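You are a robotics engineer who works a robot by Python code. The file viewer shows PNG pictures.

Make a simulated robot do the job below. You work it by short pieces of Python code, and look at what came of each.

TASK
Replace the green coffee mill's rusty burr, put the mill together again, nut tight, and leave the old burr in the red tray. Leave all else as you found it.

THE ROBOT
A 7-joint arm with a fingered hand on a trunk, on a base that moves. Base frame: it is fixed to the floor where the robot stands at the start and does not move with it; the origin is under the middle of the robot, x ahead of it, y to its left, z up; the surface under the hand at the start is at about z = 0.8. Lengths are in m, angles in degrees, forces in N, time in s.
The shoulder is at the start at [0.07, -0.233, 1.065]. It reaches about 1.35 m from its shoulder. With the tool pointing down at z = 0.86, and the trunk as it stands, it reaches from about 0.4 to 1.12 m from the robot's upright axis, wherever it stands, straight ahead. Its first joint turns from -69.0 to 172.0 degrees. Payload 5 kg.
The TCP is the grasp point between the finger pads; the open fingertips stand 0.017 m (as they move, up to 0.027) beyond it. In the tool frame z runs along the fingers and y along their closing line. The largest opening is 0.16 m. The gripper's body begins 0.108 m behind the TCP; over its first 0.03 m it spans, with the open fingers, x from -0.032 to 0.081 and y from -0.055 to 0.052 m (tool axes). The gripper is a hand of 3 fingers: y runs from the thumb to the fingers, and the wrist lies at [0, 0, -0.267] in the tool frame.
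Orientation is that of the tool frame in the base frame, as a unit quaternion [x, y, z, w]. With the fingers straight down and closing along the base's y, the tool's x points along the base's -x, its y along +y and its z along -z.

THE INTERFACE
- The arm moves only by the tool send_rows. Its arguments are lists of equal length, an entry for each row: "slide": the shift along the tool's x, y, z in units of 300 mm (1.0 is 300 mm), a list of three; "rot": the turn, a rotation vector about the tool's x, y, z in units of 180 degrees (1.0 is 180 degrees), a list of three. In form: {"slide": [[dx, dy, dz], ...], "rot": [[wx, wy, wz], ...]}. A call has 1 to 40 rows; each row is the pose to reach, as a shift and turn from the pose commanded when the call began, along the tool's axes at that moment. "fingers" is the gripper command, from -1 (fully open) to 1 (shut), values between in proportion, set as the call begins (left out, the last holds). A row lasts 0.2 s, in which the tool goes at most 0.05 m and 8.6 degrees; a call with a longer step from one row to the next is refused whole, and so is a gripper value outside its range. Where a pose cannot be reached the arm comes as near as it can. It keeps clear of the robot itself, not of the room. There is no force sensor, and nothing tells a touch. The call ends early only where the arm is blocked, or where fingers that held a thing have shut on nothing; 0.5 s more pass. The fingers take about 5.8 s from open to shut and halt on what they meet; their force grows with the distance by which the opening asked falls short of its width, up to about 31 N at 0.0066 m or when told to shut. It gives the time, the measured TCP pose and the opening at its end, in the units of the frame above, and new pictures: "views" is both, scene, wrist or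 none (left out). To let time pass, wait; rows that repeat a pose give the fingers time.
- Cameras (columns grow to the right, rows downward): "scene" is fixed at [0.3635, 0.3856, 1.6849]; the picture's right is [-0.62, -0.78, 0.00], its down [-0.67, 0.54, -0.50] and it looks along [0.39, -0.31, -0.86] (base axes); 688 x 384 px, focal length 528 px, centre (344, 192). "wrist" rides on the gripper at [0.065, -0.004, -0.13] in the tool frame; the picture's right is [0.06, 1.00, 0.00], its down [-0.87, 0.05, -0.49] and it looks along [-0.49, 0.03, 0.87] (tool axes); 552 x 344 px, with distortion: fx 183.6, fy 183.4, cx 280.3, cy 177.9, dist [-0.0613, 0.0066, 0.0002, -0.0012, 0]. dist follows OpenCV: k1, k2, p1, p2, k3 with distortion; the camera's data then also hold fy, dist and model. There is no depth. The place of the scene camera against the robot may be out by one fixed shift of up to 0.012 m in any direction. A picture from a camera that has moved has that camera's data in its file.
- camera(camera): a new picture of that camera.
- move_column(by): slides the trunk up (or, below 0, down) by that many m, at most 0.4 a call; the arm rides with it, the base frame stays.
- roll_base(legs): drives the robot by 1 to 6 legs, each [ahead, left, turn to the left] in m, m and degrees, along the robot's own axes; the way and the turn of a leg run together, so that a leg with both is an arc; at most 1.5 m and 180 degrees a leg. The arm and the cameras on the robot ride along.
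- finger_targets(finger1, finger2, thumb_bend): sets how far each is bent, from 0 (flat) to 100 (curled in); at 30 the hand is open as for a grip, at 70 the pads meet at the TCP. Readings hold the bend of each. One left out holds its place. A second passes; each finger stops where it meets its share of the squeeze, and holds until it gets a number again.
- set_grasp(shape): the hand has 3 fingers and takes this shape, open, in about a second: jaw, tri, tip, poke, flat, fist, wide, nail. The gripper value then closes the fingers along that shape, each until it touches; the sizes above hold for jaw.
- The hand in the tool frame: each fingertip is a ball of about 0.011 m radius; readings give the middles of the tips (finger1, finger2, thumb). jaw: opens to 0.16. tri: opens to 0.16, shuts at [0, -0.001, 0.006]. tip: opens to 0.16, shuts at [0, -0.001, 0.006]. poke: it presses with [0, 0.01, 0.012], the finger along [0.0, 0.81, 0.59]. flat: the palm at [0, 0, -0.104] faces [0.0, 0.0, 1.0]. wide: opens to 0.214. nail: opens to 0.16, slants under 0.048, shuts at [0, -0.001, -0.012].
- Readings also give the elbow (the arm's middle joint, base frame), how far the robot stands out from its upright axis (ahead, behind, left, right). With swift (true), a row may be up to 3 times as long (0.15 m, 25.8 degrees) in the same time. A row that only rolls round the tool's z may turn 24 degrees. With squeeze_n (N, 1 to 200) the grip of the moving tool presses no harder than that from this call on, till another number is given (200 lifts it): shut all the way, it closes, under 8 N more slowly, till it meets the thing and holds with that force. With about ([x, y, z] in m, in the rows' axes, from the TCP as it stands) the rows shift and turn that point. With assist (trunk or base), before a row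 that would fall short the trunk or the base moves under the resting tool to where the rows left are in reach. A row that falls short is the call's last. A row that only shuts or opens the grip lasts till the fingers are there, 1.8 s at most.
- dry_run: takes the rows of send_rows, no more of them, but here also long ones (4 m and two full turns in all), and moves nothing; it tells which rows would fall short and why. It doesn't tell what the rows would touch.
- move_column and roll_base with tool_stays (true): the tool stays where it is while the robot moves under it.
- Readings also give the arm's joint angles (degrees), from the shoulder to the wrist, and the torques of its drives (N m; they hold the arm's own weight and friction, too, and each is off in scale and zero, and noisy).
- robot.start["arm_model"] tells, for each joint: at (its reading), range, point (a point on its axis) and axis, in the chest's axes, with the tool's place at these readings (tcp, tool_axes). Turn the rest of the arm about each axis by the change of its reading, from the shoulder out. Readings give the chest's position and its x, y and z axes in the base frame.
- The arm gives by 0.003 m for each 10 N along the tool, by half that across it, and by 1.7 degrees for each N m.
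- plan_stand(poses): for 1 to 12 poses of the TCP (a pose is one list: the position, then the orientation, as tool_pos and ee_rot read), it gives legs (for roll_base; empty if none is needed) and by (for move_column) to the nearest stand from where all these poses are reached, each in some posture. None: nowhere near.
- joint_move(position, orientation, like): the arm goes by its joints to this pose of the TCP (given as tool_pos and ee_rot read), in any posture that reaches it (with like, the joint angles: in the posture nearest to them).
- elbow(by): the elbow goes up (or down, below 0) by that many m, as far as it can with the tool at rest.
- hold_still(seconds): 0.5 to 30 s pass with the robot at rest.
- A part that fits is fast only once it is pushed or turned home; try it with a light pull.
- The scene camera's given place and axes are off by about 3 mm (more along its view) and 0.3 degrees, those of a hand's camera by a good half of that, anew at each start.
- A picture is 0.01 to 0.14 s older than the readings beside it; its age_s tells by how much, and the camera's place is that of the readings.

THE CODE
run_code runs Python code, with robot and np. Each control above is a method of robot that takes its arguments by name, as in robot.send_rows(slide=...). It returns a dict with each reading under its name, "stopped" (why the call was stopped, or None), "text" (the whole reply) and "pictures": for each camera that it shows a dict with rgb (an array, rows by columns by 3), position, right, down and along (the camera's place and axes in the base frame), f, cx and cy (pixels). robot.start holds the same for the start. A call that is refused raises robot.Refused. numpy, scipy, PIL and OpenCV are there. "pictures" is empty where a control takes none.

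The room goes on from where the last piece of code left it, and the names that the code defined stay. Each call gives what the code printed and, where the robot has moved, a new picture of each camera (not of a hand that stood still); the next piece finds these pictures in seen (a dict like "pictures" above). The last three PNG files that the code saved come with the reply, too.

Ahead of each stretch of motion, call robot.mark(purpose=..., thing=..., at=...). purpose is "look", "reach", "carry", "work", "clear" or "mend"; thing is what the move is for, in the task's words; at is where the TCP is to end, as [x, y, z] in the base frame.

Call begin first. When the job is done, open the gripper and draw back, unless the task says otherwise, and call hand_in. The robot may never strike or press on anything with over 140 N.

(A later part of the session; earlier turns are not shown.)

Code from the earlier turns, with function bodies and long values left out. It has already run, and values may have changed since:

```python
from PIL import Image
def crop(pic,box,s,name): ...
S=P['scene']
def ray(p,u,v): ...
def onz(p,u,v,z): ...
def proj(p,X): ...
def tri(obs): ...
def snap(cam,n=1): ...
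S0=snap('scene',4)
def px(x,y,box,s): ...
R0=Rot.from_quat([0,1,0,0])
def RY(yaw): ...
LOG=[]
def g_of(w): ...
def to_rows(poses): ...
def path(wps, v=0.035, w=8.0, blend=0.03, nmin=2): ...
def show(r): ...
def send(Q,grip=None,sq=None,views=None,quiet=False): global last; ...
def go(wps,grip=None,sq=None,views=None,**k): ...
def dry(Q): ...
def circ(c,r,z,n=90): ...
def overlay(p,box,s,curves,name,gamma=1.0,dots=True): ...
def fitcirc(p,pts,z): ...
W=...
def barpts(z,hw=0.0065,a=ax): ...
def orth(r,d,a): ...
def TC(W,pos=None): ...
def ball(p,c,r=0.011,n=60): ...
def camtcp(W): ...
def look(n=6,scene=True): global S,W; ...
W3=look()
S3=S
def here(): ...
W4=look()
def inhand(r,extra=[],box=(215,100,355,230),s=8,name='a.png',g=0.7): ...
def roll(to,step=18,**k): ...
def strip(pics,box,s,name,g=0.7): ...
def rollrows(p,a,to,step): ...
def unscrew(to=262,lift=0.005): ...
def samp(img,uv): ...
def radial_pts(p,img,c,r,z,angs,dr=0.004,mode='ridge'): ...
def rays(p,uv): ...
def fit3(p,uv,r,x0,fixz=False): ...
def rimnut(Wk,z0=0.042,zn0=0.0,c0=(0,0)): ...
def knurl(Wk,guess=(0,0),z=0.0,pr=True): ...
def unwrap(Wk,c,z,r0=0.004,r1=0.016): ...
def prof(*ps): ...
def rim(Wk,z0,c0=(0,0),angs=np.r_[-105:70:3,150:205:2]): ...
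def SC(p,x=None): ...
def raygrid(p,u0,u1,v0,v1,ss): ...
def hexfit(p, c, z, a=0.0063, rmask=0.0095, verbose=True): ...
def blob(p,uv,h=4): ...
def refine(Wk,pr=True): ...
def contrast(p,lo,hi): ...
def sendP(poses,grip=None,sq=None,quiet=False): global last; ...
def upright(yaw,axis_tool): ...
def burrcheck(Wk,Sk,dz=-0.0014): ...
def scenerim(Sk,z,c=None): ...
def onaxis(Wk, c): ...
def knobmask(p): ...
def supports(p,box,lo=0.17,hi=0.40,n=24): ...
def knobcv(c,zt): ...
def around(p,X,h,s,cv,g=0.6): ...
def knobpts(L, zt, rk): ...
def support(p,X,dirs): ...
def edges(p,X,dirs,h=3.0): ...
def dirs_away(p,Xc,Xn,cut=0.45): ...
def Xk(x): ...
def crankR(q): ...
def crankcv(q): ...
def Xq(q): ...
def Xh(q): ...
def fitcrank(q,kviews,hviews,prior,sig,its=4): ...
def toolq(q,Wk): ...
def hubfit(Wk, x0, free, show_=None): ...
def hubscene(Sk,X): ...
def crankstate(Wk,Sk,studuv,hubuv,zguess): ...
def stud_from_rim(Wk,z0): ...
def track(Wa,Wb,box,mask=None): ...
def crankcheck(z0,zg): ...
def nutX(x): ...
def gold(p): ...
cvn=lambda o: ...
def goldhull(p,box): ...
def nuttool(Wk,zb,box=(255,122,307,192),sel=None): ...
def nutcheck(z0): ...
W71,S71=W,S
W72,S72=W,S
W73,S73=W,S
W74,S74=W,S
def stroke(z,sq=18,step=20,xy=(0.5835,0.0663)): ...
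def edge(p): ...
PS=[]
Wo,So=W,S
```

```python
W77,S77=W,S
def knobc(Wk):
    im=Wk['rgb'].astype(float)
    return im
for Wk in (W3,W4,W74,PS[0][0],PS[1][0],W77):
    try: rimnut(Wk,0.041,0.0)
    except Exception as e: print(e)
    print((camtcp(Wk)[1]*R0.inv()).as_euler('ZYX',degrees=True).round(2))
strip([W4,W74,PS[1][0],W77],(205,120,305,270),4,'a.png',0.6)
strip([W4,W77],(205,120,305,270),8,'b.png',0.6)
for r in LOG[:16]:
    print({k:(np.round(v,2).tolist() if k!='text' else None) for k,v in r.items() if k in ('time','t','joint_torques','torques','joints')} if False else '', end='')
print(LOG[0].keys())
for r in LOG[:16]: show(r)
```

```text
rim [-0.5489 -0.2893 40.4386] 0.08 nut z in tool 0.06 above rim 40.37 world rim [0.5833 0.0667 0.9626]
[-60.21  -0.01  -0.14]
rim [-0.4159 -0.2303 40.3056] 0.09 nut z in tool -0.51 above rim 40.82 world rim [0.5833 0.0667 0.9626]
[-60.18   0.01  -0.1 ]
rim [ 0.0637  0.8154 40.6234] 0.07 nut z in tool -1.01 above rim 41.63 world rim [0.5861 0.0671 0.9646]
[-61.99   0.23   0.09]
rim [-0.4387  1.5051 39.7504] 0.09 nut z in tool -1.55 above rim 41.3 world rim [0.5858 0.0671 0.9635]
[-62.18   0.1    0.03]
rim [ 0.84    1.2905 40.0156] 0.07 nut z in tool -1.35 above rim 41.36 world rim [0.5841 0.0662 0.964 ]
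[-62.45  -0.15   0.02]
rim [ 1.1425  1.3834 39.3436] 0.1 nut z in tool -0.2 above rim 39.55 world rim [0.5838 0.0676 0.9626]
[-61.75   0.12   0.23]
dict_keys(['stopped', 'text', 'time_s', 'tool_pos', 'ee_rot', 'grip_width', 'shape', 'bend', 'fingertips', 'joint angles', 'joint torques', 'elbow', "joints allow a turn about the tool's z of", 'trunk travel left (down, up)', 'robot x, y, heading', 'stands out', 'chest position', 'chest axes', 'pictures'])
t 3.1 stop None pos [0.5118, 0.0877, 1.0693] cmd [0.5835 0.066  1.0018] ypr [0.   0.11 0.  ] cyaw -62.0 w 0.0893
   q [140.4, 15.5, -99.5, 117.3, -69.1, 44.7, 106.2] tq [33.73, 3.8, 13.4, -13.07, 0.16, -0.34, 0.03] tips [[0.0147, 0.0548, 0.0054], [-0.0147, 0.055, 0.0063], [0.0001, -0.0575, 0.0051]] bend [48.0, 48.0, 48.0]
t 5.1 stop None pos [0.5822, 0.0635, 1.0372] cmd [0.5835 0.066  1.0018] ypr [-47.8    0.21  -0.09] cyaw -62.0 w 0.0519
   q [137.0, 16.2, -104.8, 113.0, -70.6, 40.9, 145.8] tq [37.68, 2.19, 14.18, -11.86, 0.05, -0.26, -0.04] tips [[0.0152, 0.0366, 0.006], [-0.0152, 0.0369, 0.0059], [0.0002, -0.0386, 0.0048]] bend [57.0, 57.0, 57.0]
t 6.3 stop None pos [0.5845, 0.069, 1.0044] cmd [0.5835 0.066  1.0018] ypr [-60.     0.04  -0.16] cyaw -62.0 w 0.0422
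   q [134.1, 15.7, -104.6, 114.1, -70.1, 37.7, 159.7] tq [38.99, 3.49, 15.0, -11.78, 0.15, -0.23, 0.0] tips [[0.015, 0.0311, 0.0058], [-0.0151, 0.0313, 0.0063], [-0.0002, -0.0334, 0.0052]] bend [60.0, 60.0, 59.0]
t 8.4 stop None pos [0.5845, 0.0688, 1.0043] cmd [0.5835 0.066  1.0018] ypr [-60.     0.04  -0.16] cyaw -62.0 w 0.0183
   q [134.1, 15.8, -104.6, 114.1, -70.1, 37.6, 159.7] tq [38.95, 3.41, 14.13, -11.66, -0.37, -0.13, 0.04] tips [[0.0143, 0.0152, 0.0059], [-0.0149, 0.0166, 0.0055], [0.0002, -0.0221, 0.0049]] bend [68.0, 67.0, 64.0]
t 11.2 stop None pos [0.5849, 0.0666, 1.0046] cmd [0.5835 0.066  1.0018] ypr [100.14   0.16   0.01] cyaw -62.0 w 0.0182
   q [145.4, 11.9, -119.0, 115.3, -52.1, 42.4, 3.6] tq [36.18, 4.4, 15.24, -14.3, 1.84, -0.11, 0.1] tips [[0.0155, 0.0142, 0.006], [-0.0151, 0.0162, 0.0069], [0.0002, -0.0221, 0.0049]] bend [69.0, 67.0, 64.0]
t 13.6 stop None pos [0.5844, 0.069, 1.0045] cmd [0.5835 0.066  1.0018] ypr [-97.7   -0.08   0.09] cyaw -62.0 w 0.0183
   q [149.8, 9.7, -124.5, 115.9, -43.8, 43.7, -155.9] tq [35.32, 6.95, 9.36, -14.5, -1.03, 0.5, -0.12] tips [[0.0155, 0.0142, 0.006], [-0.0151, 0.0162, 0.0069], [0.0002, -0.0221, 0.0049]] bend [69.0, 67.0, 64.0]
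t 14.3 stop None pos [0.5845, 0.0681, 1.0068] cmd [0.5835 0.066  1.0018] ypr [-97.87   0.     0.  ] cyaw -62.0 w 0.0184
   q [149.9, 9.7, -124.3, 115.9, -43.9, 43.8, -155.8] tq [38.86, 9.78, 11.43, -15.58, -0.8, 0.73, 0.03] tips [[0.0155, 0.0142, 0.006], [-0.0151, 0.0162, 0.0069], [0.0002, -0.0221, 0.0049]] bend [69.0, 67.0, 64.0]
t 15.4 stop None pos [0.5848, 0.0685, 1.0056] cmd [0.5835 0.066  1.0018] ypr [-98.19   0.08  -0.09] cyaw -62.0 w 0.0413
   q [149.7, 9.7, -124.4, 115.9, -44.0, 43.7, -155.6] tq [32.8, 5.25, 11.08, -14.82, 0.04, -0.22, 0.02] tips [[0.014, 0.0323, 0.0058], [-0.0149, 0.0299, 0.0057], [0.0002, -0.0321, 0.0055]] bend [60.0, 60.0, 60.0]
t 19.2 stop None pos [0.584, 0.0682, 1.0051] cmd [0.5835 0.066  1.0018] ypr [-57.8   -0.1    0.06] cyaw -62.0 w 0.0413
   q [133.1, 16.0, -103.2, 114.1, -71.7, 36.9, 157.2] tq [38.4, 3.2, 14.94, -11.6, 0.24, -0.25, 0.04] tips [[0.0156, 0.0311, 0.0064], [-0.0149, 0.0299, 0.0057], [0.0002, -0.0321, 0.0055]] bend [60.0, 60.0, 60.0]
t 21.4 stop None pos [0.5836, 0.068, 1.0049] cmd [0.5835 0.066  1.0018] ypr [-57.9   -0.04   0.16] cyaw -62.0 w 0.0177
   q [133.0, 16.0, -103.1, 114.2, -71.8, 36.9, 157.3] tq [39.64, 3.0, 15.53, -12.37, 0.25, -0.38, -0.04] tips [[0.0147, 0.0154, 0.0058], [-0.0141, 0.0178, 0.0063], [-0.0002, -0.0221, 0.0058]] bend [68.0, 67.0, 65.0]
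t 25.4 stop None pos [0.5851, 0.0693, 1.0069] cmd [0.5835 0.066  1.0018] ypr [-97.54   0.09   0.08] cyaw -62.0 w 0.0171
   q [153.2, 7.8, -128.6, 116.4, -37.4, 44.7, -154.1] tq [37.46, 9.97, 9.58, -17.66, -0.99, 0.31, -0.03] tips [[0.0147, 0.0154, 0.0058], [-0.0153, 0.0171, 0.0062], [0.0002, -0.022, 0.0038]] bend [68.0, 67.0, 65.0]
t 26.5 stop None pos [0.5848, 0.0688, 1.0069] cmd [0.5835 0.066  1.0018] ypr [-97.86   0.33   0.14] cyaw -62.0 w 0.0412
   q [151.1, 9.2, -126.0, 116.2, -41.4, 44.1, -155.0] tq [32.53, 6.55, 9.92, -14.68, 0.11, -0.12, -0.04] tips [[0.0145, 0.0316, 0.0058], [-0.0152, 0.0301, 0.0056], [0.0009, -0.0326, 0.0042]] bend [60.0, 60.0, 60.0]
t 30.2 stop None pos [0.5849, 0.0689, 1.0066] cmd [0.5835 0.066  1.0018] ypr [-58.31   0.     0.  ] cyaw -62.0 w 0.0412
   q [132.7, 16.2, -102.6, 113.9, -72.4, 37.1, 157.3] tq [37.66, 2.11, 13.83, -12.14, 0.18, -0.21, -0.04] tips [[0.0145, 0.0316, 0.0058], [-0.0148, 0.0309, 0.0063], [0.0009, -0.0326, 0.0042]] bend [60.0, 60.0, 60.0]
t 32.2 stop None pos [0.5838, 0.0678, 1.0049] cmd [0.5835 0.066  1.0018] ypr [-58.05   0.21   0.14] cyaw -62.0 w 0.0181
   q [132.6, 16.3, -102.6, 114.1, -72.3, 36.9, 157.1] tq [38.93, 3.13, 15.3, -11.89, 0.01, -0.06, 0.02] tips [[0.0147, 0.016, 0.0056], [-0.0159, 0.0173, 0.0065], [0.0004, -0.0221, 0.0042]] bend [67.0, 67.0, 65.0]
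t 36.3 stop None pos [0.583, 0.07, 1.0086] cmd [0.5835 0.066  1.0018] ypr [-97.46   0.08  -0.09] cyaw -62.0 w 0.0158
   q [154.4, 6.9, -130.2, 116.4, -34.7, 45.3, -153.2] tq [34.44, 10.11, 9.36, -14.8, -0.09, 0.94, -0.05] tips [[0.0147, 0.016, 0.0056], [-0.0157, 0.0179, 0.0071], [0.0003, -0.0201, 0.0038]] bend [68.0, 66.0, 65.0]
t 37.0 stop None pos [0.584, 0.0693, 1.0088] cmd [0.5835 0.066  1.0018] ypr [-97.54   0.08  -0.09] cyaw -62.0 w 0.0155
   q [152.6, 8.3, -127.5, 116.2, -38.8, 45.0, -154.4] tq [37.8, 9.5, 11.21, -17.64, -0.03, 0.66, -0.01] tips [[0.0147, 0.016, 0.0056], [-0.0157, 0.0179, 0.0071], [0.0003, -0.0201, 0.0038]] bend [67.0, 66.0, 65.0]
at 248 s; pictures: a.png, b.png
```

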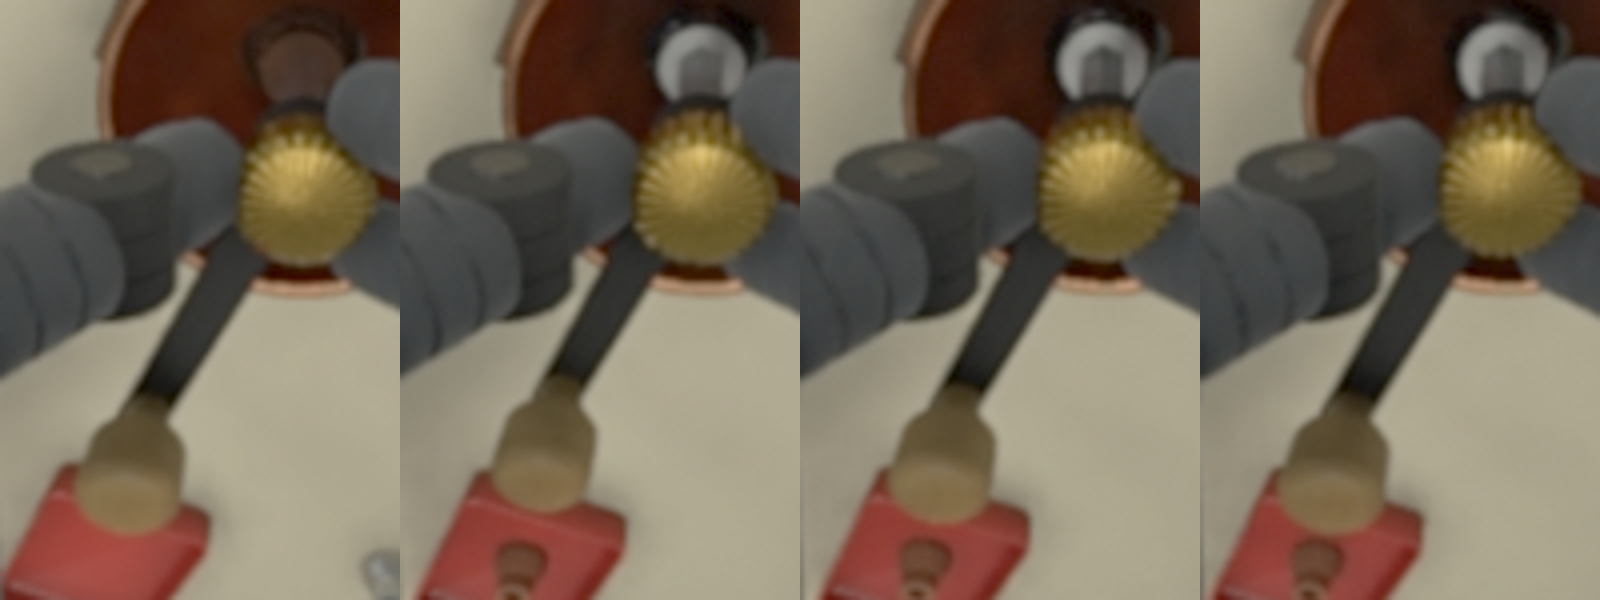

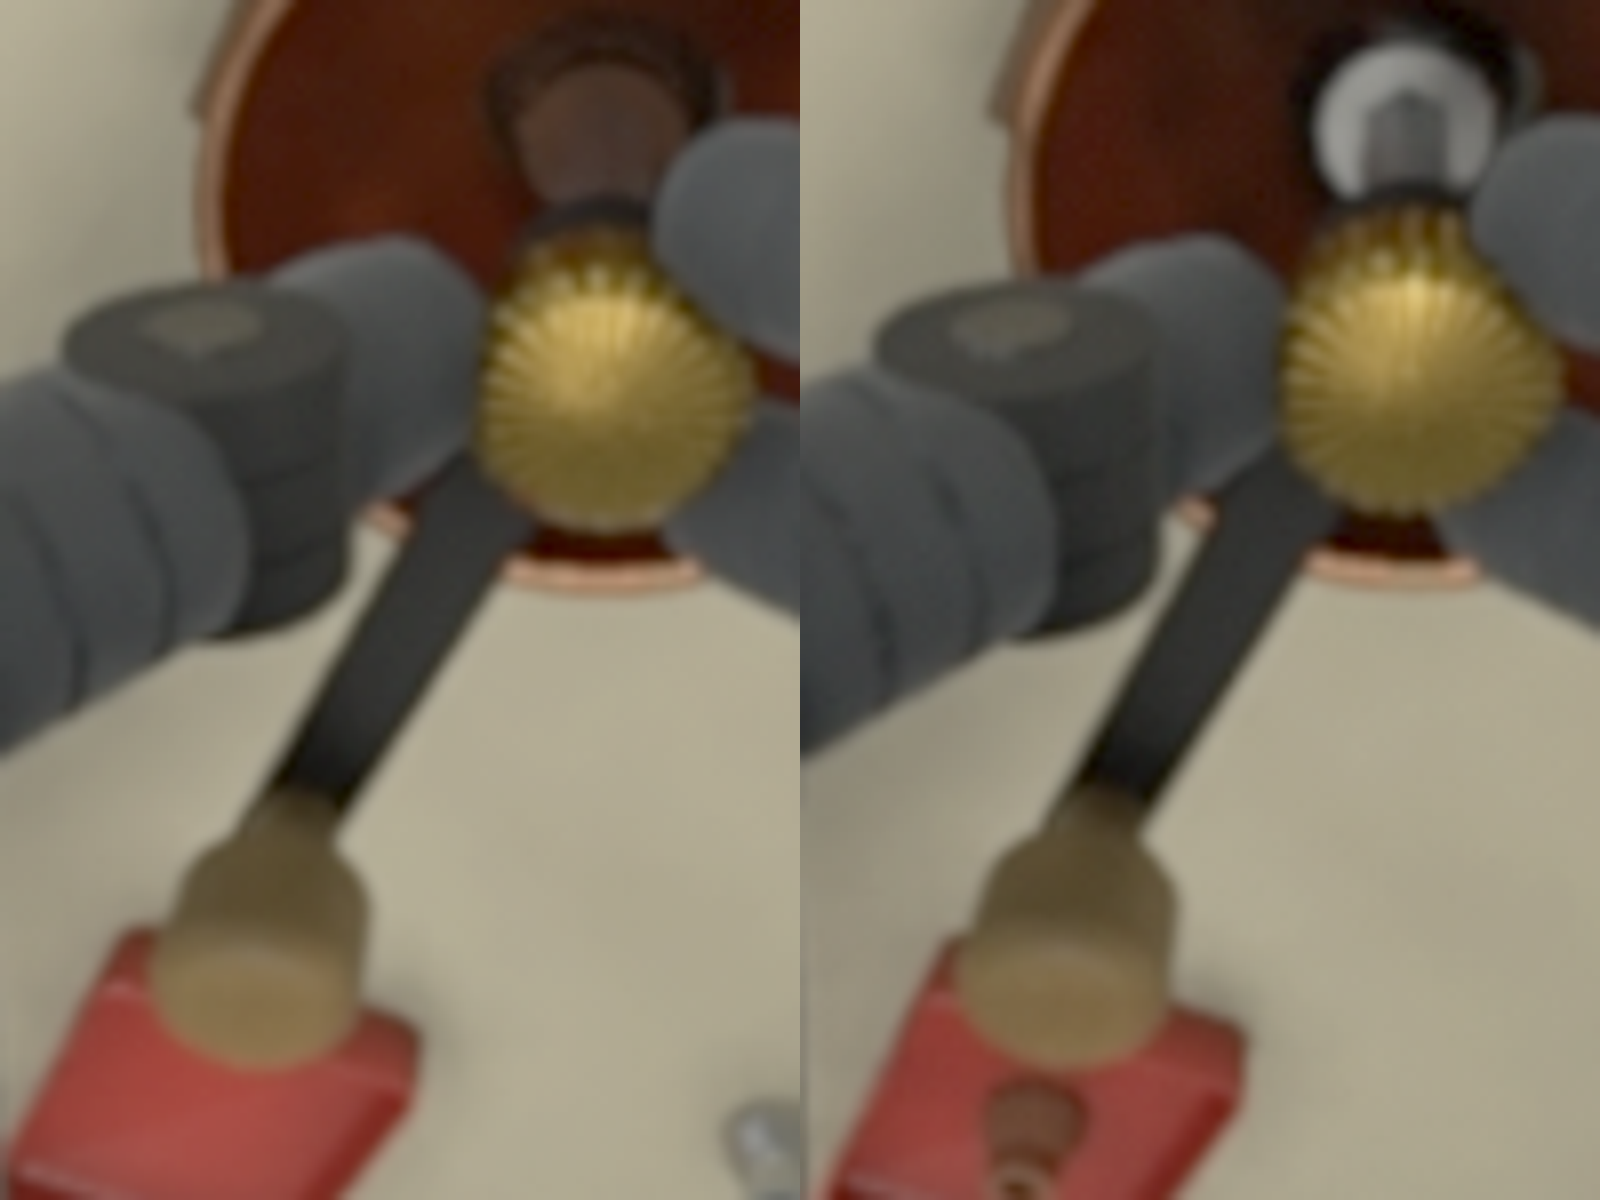

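```python
robot.mark(purpose='work',thing='nut',at=[0.5835,0.066,1.0018])
send([here()],grip=0.040,quiet=True)
r=roll(160,23)
look(3); Wo,So=W,S; print('edge open',edge(S))
r=send([here()],grip=0,sq=24)
look(3); TS=[(W,S)]
for y in (115,70,25,-20,-62):
    r=roll(y,16)
    look(3); TS.append((W,S))
    tq=r['joint torques'][6]
    if r['stopped'] or abs(tq)>0.25: break
strip([S0,So]+[s for w,s in TS],(395,180,435,240),6,'a.png')
strip([w for w,s in TS],(252,132,312,192),6,'b.png')
```

```text
t 252.8 stop None pos [0.584, 0.068, 1.0036] cmd [0.5835 0.066  1.0018] ypr [160.08   0.06   0.34] cyaw 160.0 w 0.0405
   q [149.1, 9.9, -123.7, 115.9, -45.3, 43.5, -54.2] tq [33.69, 6.54, 10.02, -13.7, 0.12, -0.18, 0.09] tips [[0.0151, 0.0305, 0.0063], [-0.0157, 0.0309, 0.0057], [-0.0003, -0.0315, 0.0051]] bend [60.0, 60.0, 60.0]
noise 3.4118707412349933 None
camtcp [0.5837 0.0661 1.0019] minus cmd [0.0002 0.0001 0.0001] ypr [160.16   0.02   0.25]
noise 0.4231663588097545 None
edge open 8.34920634920635
t 254.8 stop None pos [0.5844, 0.068, 1.0035] cmd [0.5835 0.066  1.0018] ypr [159.85  -0.07   0.25] cyaw 160.0 w 0.0175
   q [149.0, 10.0, -123.6, 115.9, -45.3, 43.5, -53.9] tq [34.6, 7.07, 10.61, -14.53, 0.17, -0.42, 0.06] tips [[0.015, 0.0148, 0.0065], [-0.0153, 0.015, 0.0057], [0.0004, -0.0236, 0.0039]] bend [68.0, 68.0, 64.0]
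noise 1.656740381081929 None
camtcp [0.5847 0.0656 1.0041] minus cmd [ 0.0012 -0.0004  0.0023] ypr [159.77  -0.02   0.17]
noise 0.42359218548126615 None
t 256.1 stop None pos [0.5858, 0.0668, 1.0043] cmd [0.5835 0.066  1.0018] ypr [114.65  -0.12  -0.19] cyaw 115.0 w 0.0165
   q [145.4, 12.1, -119.0, 115.7, -51.6, 41.8, -10.5] tq [34.92, 2.89, 13.53, -14.18, 1.39, -0.09, 0.01] tips [[0.0147, 0.0118, 0.0056], [-0.0148, 0.0158, 0.0052], [0.0004, -0.0236, 0.0039]] bend [69.0, 68.0, 64.0]
noise 4.133605771604009 None
camtcp [0.5863 0.0639 1.0028] minus cmd [ 0.0028 -0.0021  0.001 ] ypr [114.72  -0.06  -0.24]
noise 0.4232401687661499 None
t 257.3 stop None pos [0.5842, 0.0643, 1.0021] cmd [0.5835 0.066  1.0018] ypr [69.96 -0.13  0.19] cyaw 70.0 w 0.0164
   q [141.9, 13.8, -114.7, 115.4, -57.5, 40.7, 32.5] tq [36.16, 1.44, 16.39, -19.21, 3.37, -2.04, 0.1] tips [[0.0154, 0.0073, 0.0042], [-0.0149, 0.0191, 0.0063], [0.0002, -0.0223, 0.0047]] bend [71.0, 66.0, 64.0]
noise 1.6179002613896594 None
camtcp [0.5836 0.0615 1.0016] minus cmd [ 0.0001 -0.0045 -0.0002] ypr [69.98 -0.08  0.22]
noise 0.4242129461401809 None
t 258.6 stop None pos [0.58, 0.0642, 1.002] cmd [0.5835 0.066  1.0018] ypr [25.07  0.05 -0.22] cyaw 25.0 w 0.0145
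   q [138.9, 14.7, -110.7, 115.3, -62.7, 39.3, 76.5] tq [39.22, 4.6, 16.77, -24.19, 2.82, -4.41, 0.06] tips [[0.0151, 0.0009, 0.0019], [-0.0147, 0.0198, 0.0074], [0.0005, -0.021, 0.0039]] bend [74.0, 65.0, 65.0]
noise 3.0357647002936043 None
camtcp [0.5799 0.0629 1.0025] minus cmd [-0.0036 -0.0031  0.0007] ypr [25.03  0.01 -0.14]
noise 0.42377639494509045 None
t 259.8 stop None pos [0.5803, 0.0678, 1.0035] cmd [0.5835 0.066  1.0018] ypr [-19.7   0.    0. ] cyaw -20.0 w 0.0134
   q [135.8, 15.5, -106.7, 114.9, -67.4, 38.1, 120.2] tq [38.17, 5.82, 10.9, -19.73, -0.17, -4.33, 0.11] tips [[0.014, -0.0081, -0.0047], [-0.0154, 0.0206, 0.0078], [-0.0004, -0.0189, 0.0046]] bend [78.0, 64.0, 65.0]
noise 3.238686840461158 None
camtcp [0.5797 0.0656 1.0044] minus cmd [-0.0038 -0.0004  0.0026] ypr [-19.78  -0.06  -0.05]
noise 0.423179606750646 None
t 261.2 stop None pos [0.5809, 0.0666, 1.0069] cmd [0.5835 0.066  1.0018] ypr [-61.59   0.47   0.12] cyaw -62.0 w 0.0121
   q [133.2, 16.4, -103.3, 114.2, -71.2, 37.3, 161.0] tq [35.3, 1.28, 11.29, -15.68, 0.5, -3.34, 0.27] tips [[0.0149, -0.0121, -0.0058], [-0.0151, 0.0207, 0.0076], [-0.0004, -0.0189, 0.0046]] bend [79.0, 65.0, 65.0]
noise 1.5915471222384434 None
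camtcp [0.5817 0.065  1.007 ] minus cmd [-0.0018 -0.001   0.0052] ypr [-61.7    0.53   0.09]
noise 0.4237334968507752 None
at 261 s; pictures: scene, wrist, a.png
```

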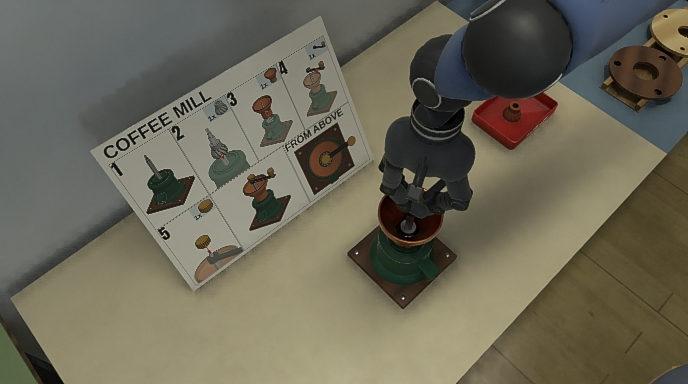

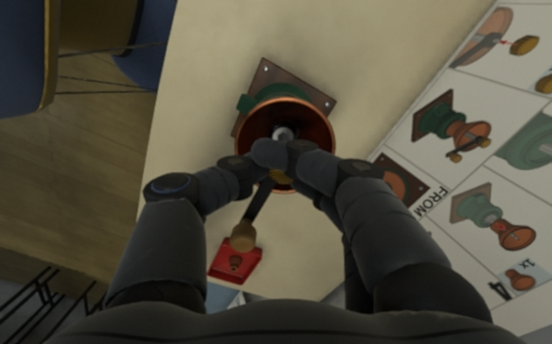

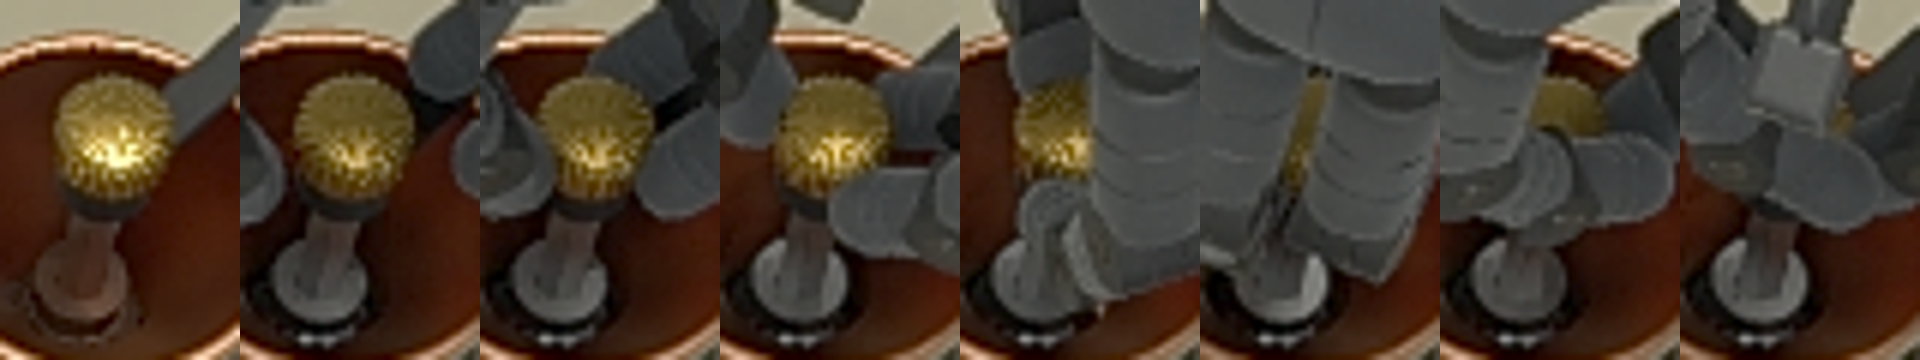

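```python
ims=[overlay(w,(247,127,317,197),8,[],None,0.6) for w,s in TS]
Image.fromarray(np.vstack([np.hstack(ims[:3]),np.hstack(ims[3:])])).save('a.png')
ims=[overlay(s,(398,188,428,218),16,[],None,0.7) for s in [S0,S77,So]+[s for w,s in TS[:3]]]
Image.fromarray(np.vstack([np.hstack(ims[:3]),np.hstack(ims[3:])])).save('b.png')
print(last['text'])
```

```text
time_s: 261.2
tool_pos: [0.5809, 0.0666, 1.0069]
ee_rot: [0.512, 0.859, 0.003, -0.003]
grip_width: 0.0121
shape: jaw
bend: [79.0, 65.0, 65.0]
fingertips: [[0.0149, -0.0121, -0.0058], [-0.0151, 0.0207, 0.0076], [-0.0004, -0.0189, 0.0046]]
joint angles: [133.2, 16.4, -103.3, 114.2, -71.2, 37.3, 161.0]
joint torques: [35.3, 1.28, 11.29, -15.68, 0.5, -3.34, 0.27]
elbow: [0.4754, -0.3579, 1.4308]
joints allow a turn about the tool's z of: [10.0, -350.0]
trunk travel left (down, up): [-0.455, 0.485]
robot x, y, heading: [-0.0044, -0.0002, 0.1]
stands out: [0.655, 0.28, 0.28, 0.439]
chest position: [0.0021, -0.0026, 1.0629]
chest axes: [[1.0, -0.0002, -0.0022], [0.0002, 1.0, 0.0026], [0.0022, -0.0026, 1.0]]
at 261 s; pictures: a.png, b.png
```

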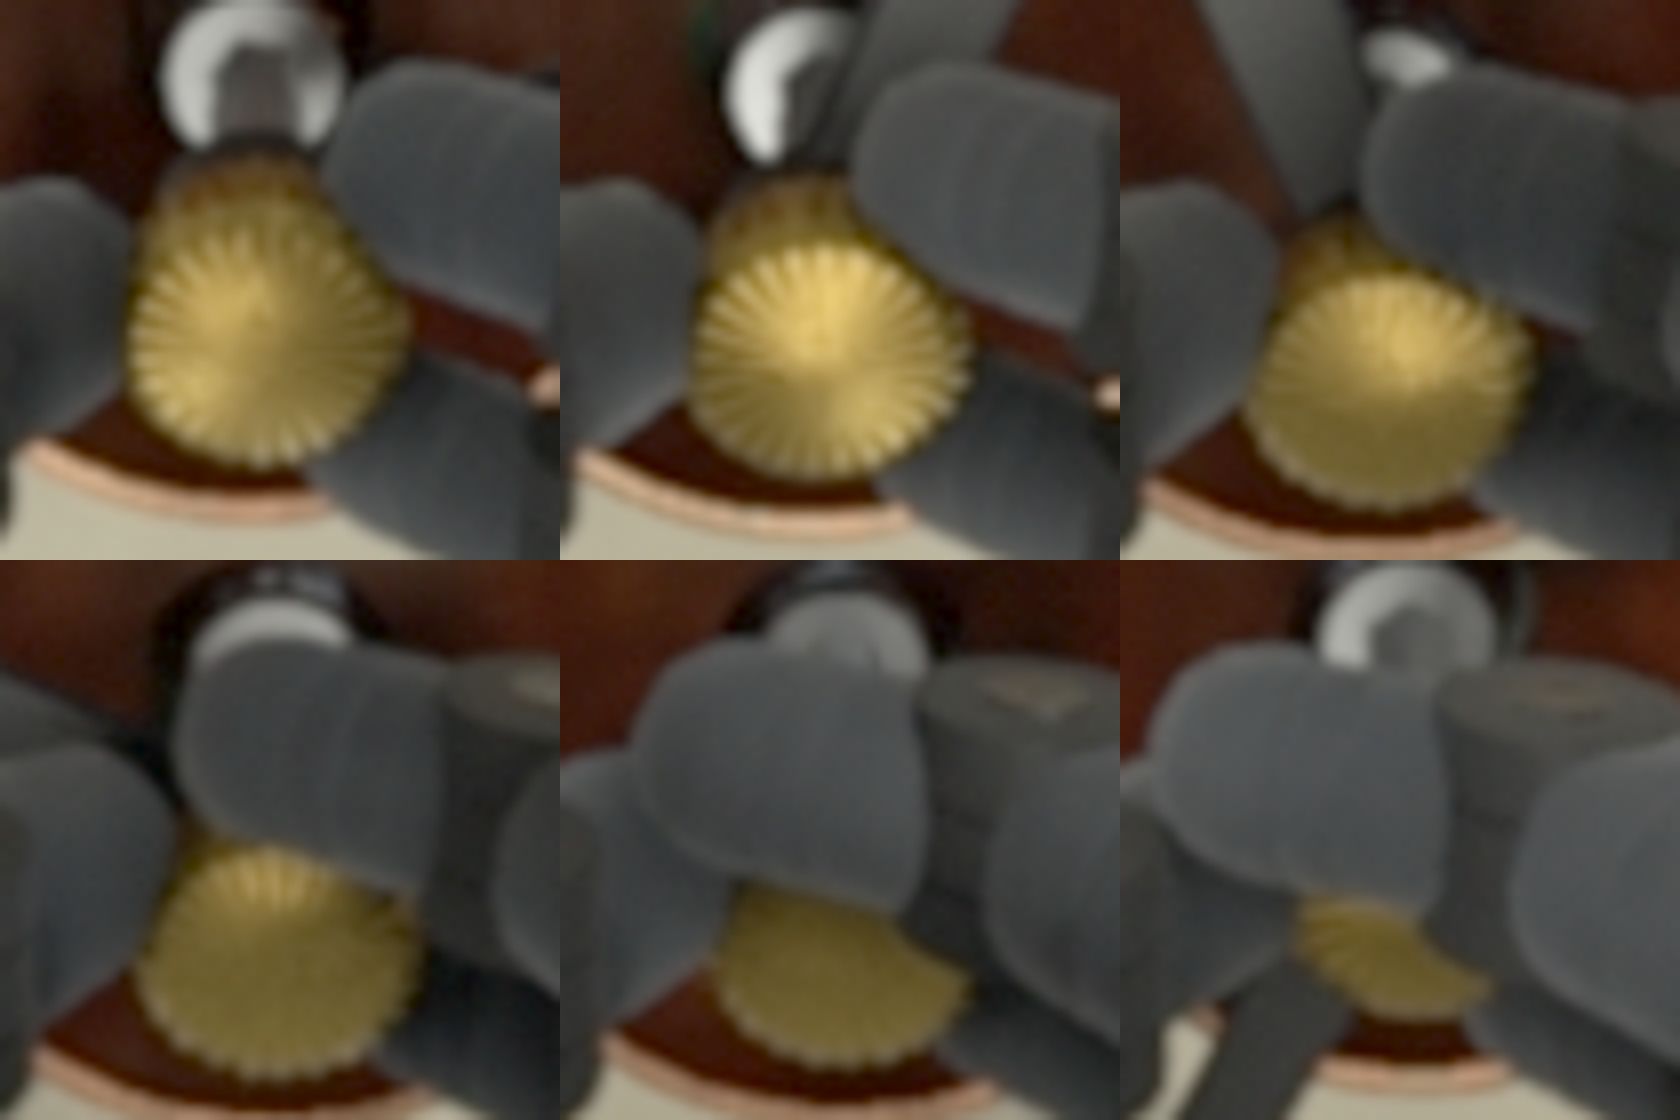

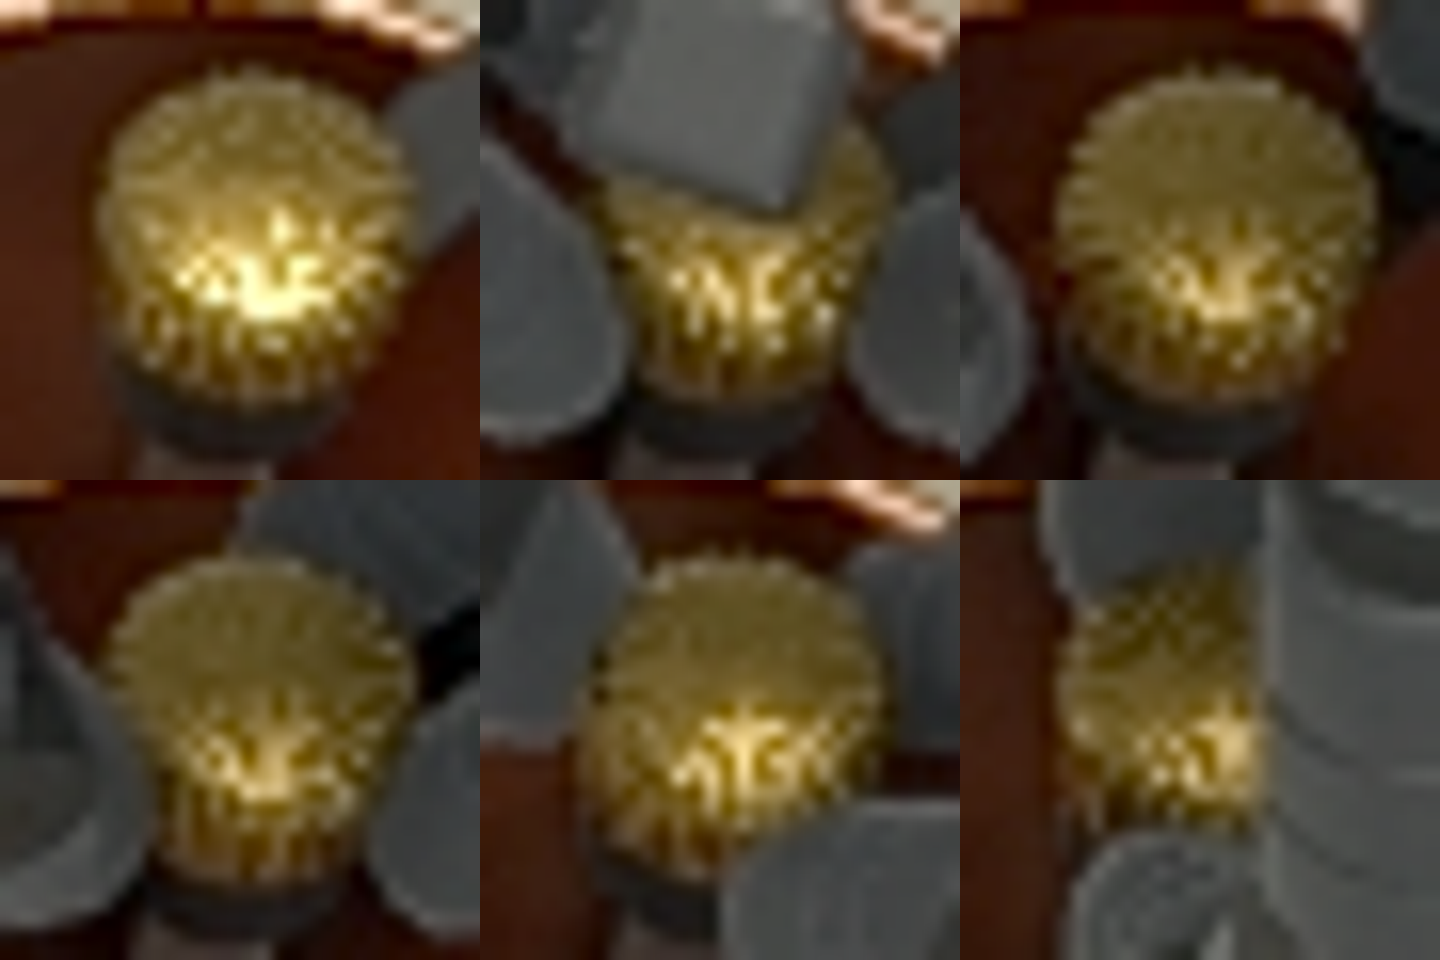

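```python
robot.mark(purpose='work',thing='nut',at=[0.5835,0.066,1.0018])
r=send([here()],grip=0.040)
look(6); WA,SA=W,S; print('edge',edge(S))
prof(S0,S3,S77,SA)
strip([S3,S77,SA],(398,188,428,218),16,'a.png')
strip([W3,WA],(225,90,340,260),6,'b.png',0.6)
```

```text
t 263.2 stop None pos [0.5853, 0.067, 1.0031] cmd [0.5835 0.066  1.0018] ypr [-62.1    0.06   0.1 ] cyaw -62.0 w 0.0389
   q [133.2, 16.1, -103.4, 114.1, -71.3, 37.0, 161.3] tq [39.14, 3.18, 14.85, -11.97, 0.07, -0.09, -0.03] tips [[0.0149, 0.0305, 0.0074], [-0.0148, 0.0304, 0.007], [-0.0001, -0.0319, 0.0043]] bend [59.0, 60.0, 60.0]
noise 2.0916348507041302 None
camtcp [0.5841 0.0683 1.0038] minus cmd [0.0006 0.0023 0.002 ] ypr [-62.02   0.23   0.11]
noise 0.4237719789647933 None
edge 7.5625
[120. 114.  94.  96.  82.  69.  59.  48.  36.  18.   8.   6.  10.  17.
  22.]
[ 94. 104. 100.  84.  70.  62.  56.  49.  36.  17.   5.   3.   7.  13.
  17.]
[ 92. 104. 100.  82.  62.  49.  43.  36.  27.  13.   4.   2.   6.  10.
  13.]
[102. 105. 103.  85.  69.  54.  40.  32.  20.   8.   2.   1.   5.  10.
  14.]
at 263 s; pictures: scene, wrist, a.png, b.png
```

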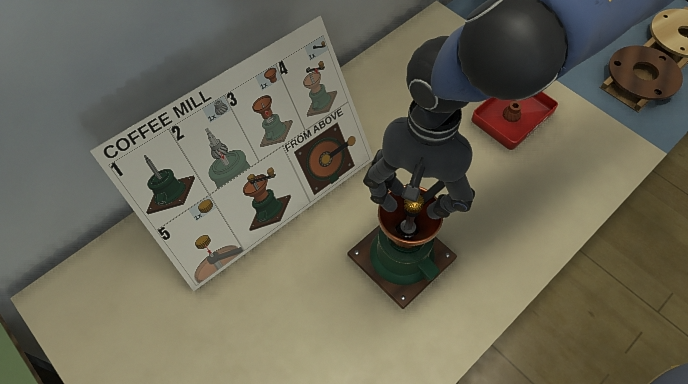

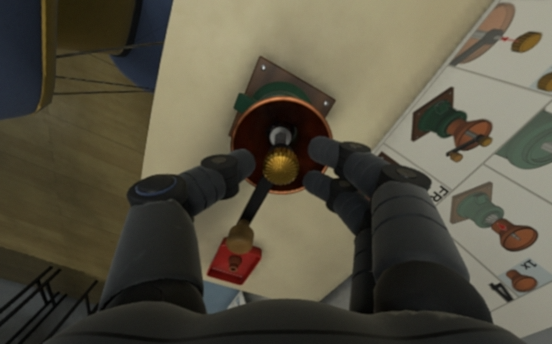

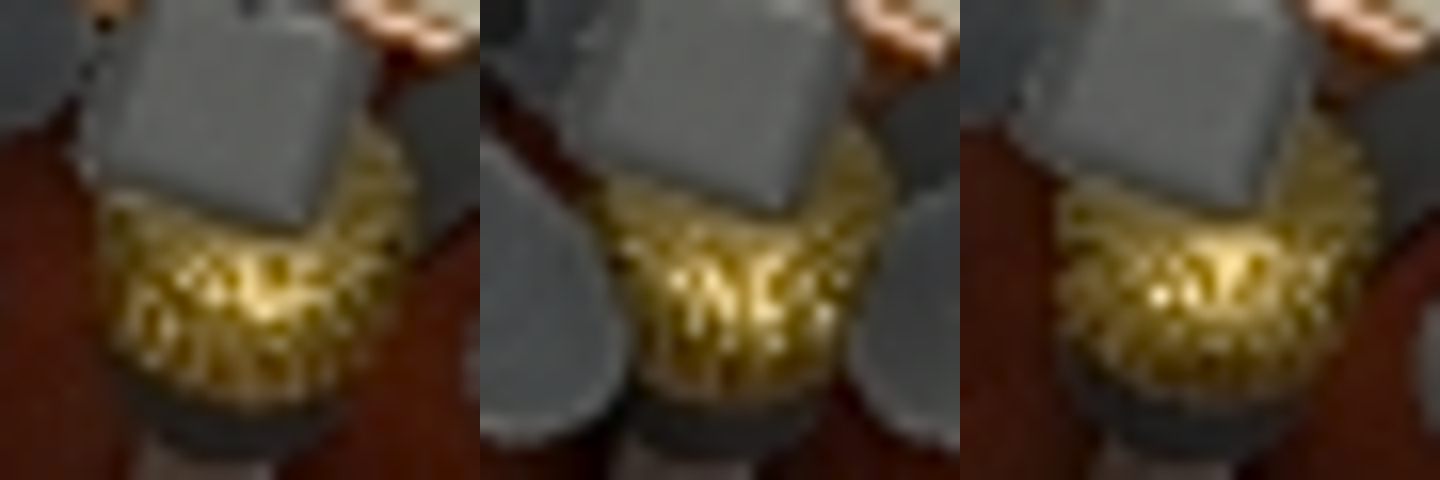

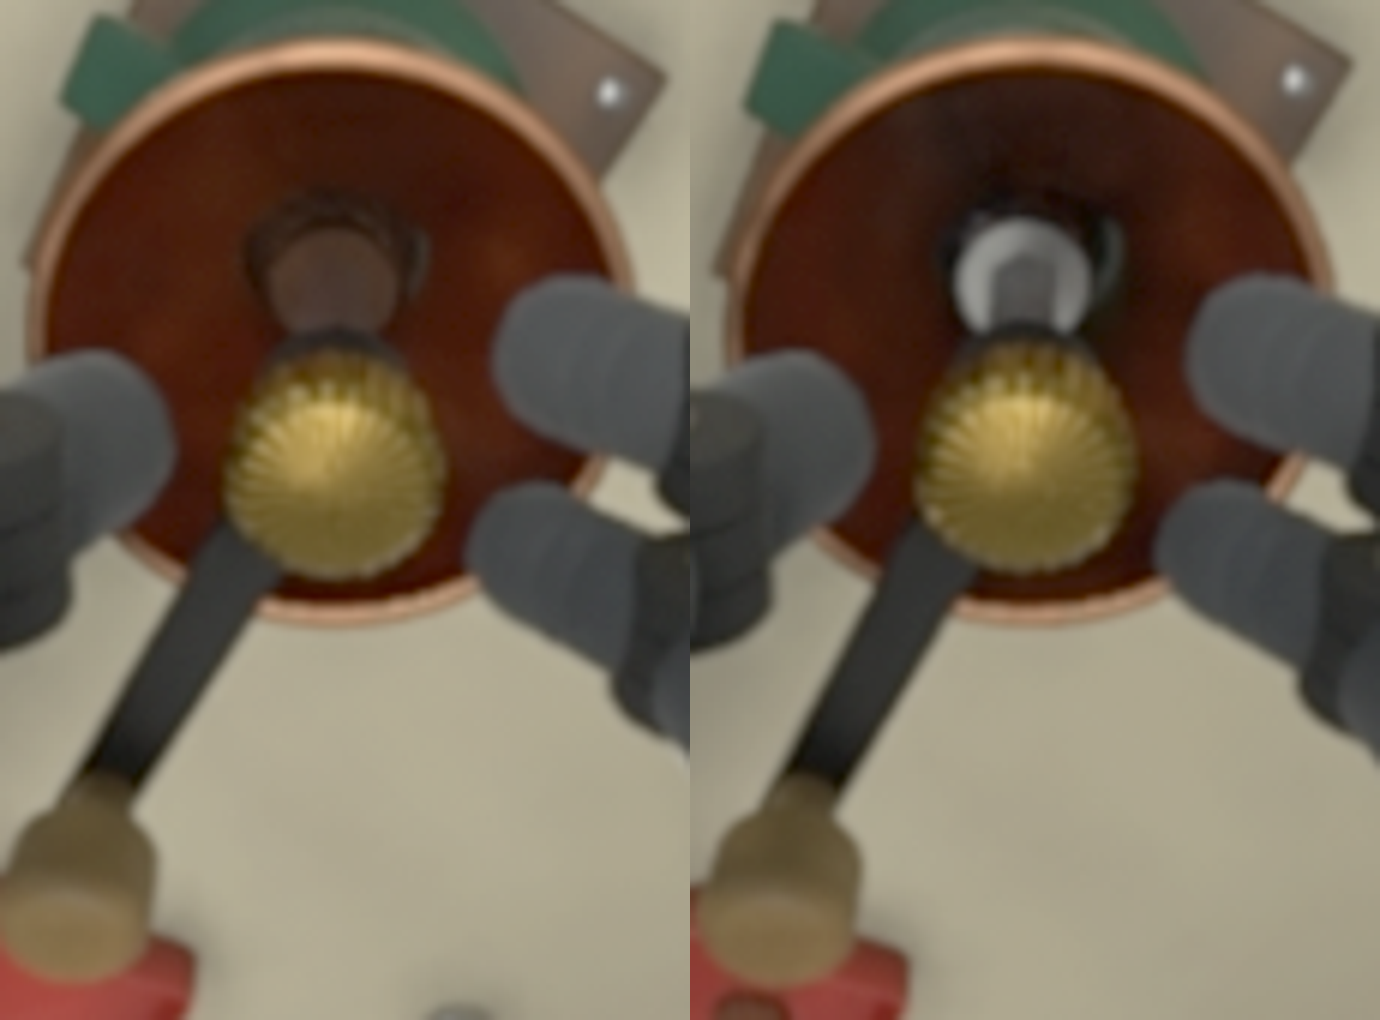

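```python
import cv2
def reg(a,b,box):
    x0,y0,x1,y1=box
    A=a['rgb'][y0:y1,x0:x1].astype(np.float32).mean(2);B=b['rgb'][y0:y1,x0:x1].astype(np.float32).mean(2)
    M=np.eye(2,3,dtype=np.float32)
    cc,M=cv2.findTransformECC(A,B,M,cv2.MOTION_TRANSLATION,(3,100,1e-6),None,1)
    return M[:,2].round(2),round(cc,3)
for nm,box in dict(base=(345,250,460,310),card=(120,130,300,250),rim=(380,232,436,250),hub=(403,212,421,222)).items():
    print(nm,reg(S3,SA,box),reg(S3,S77,box),reg(S0,So,box))
def prof2(p):
    im=p['rgb'].astype(float)
    out=[]
    for ang in range(50,150,10):
        rs=np.arange(5,13,0.1);a=np.radians(ang)
        uv=np.c_[413+rs*np.cos(a),204+rs*np.sin(a)]
        ch=samp((im[...,0]-im[...,2])/(im.sum(2)+10),uv)
        out.append(ch)
    m=np.mean(out,0);return m
for nm,p in [('S0',S0),('S3',S3),('S72',S72),('S74',S74),('p0',PS[0][1]),('p1',PS[1][1]),('S77',S77),('So',So),('SA',SA)]:
    im=p['rgb'].astype(float)
    print(nm,im[207:220,408:417,1].mean(1).round(),'|',(im[207:216,408:417,0]-im[207:216,408:417,2]).mean(1).round())
strip([S0,S3,So,SA],(400,190,426,226),16,'a.png',0.5)
```

```text
base (array([-0.01, -0.  ], dtype=float32), 1.0) (array([0.  , 0.01], dtype=float32), 1.0) (array([0.04, 0.  ], dtype=float32), 0.99)
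card (array([0., 0.], dtype=float32), 1.0) (array([-0., -0.], dtype=float32), 1.0) (array([0., 0.], dtype=float32), 0.999)
rim (array([-0.72, -0.73], dtype=float32), 0.891) (array([-0.73, -0.72], dtype=float32), 0.896) (array([-0.71, -0.6 ], dtype=float32), 0.922)
hub (array([ 0.13, -0.7 ], dtype=float32), 0.658) (array([ 0.25, -0.23], dtype=float32), 0.544) (array([0.01, 0.01], dtype=float32), 0.809)
S0 [148.  88.  68.  41.  36.  33.  14.  11.  11.  11.  21.  17.  14.] | [91. 82. 67. 56. 46. 33. 17.  7.  7.]
S3 [96. 68. 56. 41. 37. 34. 15. 11. 11. 12. 23. 19. 16.] | [85. 71. 60. 53. 46. 32. 16.  5.  5.]
S72 [58. 43. 36. 31. 30. 14. 12. 12. 13. 18. 23. 20. 17.] | [59. 52. 47. 40. 27. 12.  4.  2.  4.]
S74 [57. 55. 44. 44. 34. 15. 11. 11. 11. 18. 23. 20. 17.] | [63. 57. 54. 46. 33. 17.  6.  3.  3.]
p0 [59. 48. 31. 31. 29. 15.  9. 10. 10. 16. 23. 19. 17.] | [64. 51. 44. 41. 33. 19.  8.  4.  4.]
p1 [81. 71. 42. 38. 29. 21.  9. 10. 10. 13. 23. 19. 17.] | [80. 65. 52. 45. 36. 22.  9.  3.  4.]
S77 [103.  64.  51.  31.  27.  25.  13.  11.  10.  11.  21.  18.  17.] | [80. 62. 50. 42. 34. 24. 11.  4.  3.]
So [98. 53. 45. 37. 30. 27. 14. 10. 11. 12. 22. 19. 17.] | [79. 61. 51. 47. 40. 28. 13.  5.  3.]
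SA [89. 62. 51. 27. 22. 21. 14. 11. 11. 11. 19. 17. 16.] | [82. 67. 53. 40. 31. 19.  8.  2.  2.]
at 263 s; pictures: a.png
```

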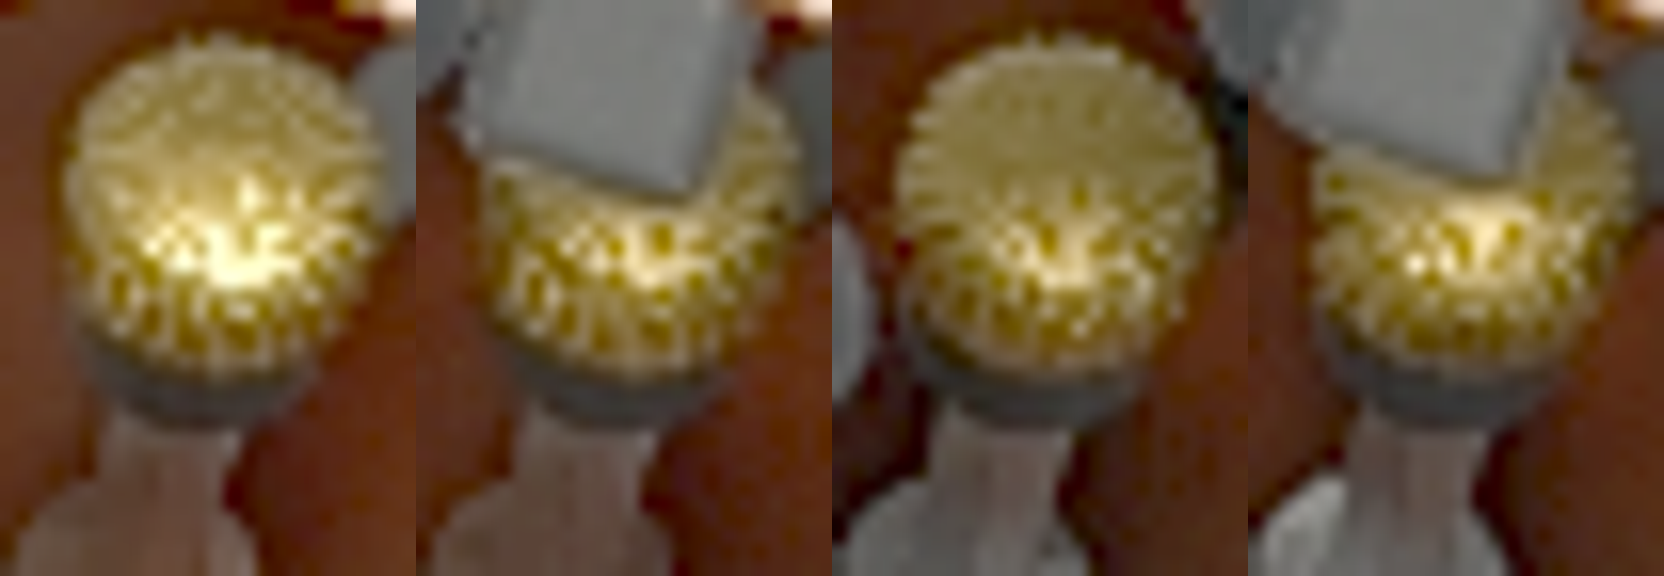

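```python
robot.mark(purpose='work',thing='nut',at=[0.584,0.0655,1.0012])
r=send(rollrows([0.584,0.0655,1.0012],-62,-28,8.4))
look(4); T2=[(W,S)]
r=send([here()],grip=0,sq=31)
look(4); T2.append((W,S))
r=roll(-62,9)
look(4); T2.append((W,S))
strip([SA]+[s for w,s in T2],(400,190,426,226),16,'a.png',0.7)
strip([WA]+[w for w,s in T2],(252,132,312,192),7,'b.png',0.6)
```

```text
t 264.6 stop None pos [0.5852, 0.0667, 1.0029] cmd [0.584  0.0655 1.0012] ypr [-27.77   0.03   0.11] cyaw -28.0 w 0.0389
   q [135.3, 15.6, -106.2, 114.4, -68.2, 38.0, 127.6] tq [37.44, 3.58, 14.1, -12.03, 0.25, -0.08, 0.09] tips [[0.0149, 0.0305, 0.0074], [-0.0148, 0.0304, 0.007], [-0.0001, -0.0319, 0.0043]] bend [60.0, 60.0, 60.0]
noise 2.248155821872372 None
camtcp [0.5832 0.067  1.0034] minus cmd [-0.0008  0.0015  0.0022] ypr [-27.69   0.     0.02]
noise 0.42328243600613696 None
t 266.1 stop None pos [0.5832, 0.0671, 1.0032] cmd [0.584  0.0655 1.0012] ypr [-27.91   0.03   0.11] cyaw -28.0 w 0.0168
   q [135.2, 15.7, -106.1, 114.5, -68.2, 37.9, 127.9] tq [39.41, 3.6, 15.18, -13.89, 0.42, -0.78, -0.04] tips [[0.0142, 0.016, 0.006], [-0.0155, 0.0169, 0.0061], [0.001, -0.0208, 0.0035]] bend [67.0, 67.0, 65.0]
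noise 4.287988215044299 None
camtcp [0.5837 0.0655 1.0029] minus cmd [-0.0003 -0.      0.0017] ypr [-27.85   0.05   0.08]
noise 0.42349440306040054 None
t 267.4 stop None pos [0.5832, 0.0679, 1.0031] cmd [0.584  0.0655 1.0012] ypr [-61.34   0.16   0.04] cyaw -62.0 w 0.0167
   q [133.1, 16.2, -103.6, 114.3, -71.1, 37.0, 160.7] tq [40.52, 6.05, 13.42, -15.63, -0.86, -1.78, 0.02] tips [[0.015, 0.0141, 0.0052], [-0.0155, 0.0169, 0.0061], [0.001, -0.0208, 0.0035]] bend [69.0, 67.0, 65.0]
noise 3.028206008624845 None
camtcp [0.5834 0.0667 1.0021] minus cmd [-0.0006  0.0012  0.0009] ypr [-61.16   0.16   0.07]
noise 0.42342437822997414 None
at 267 s; pictures: scene, wrist, a.png, b.png
```

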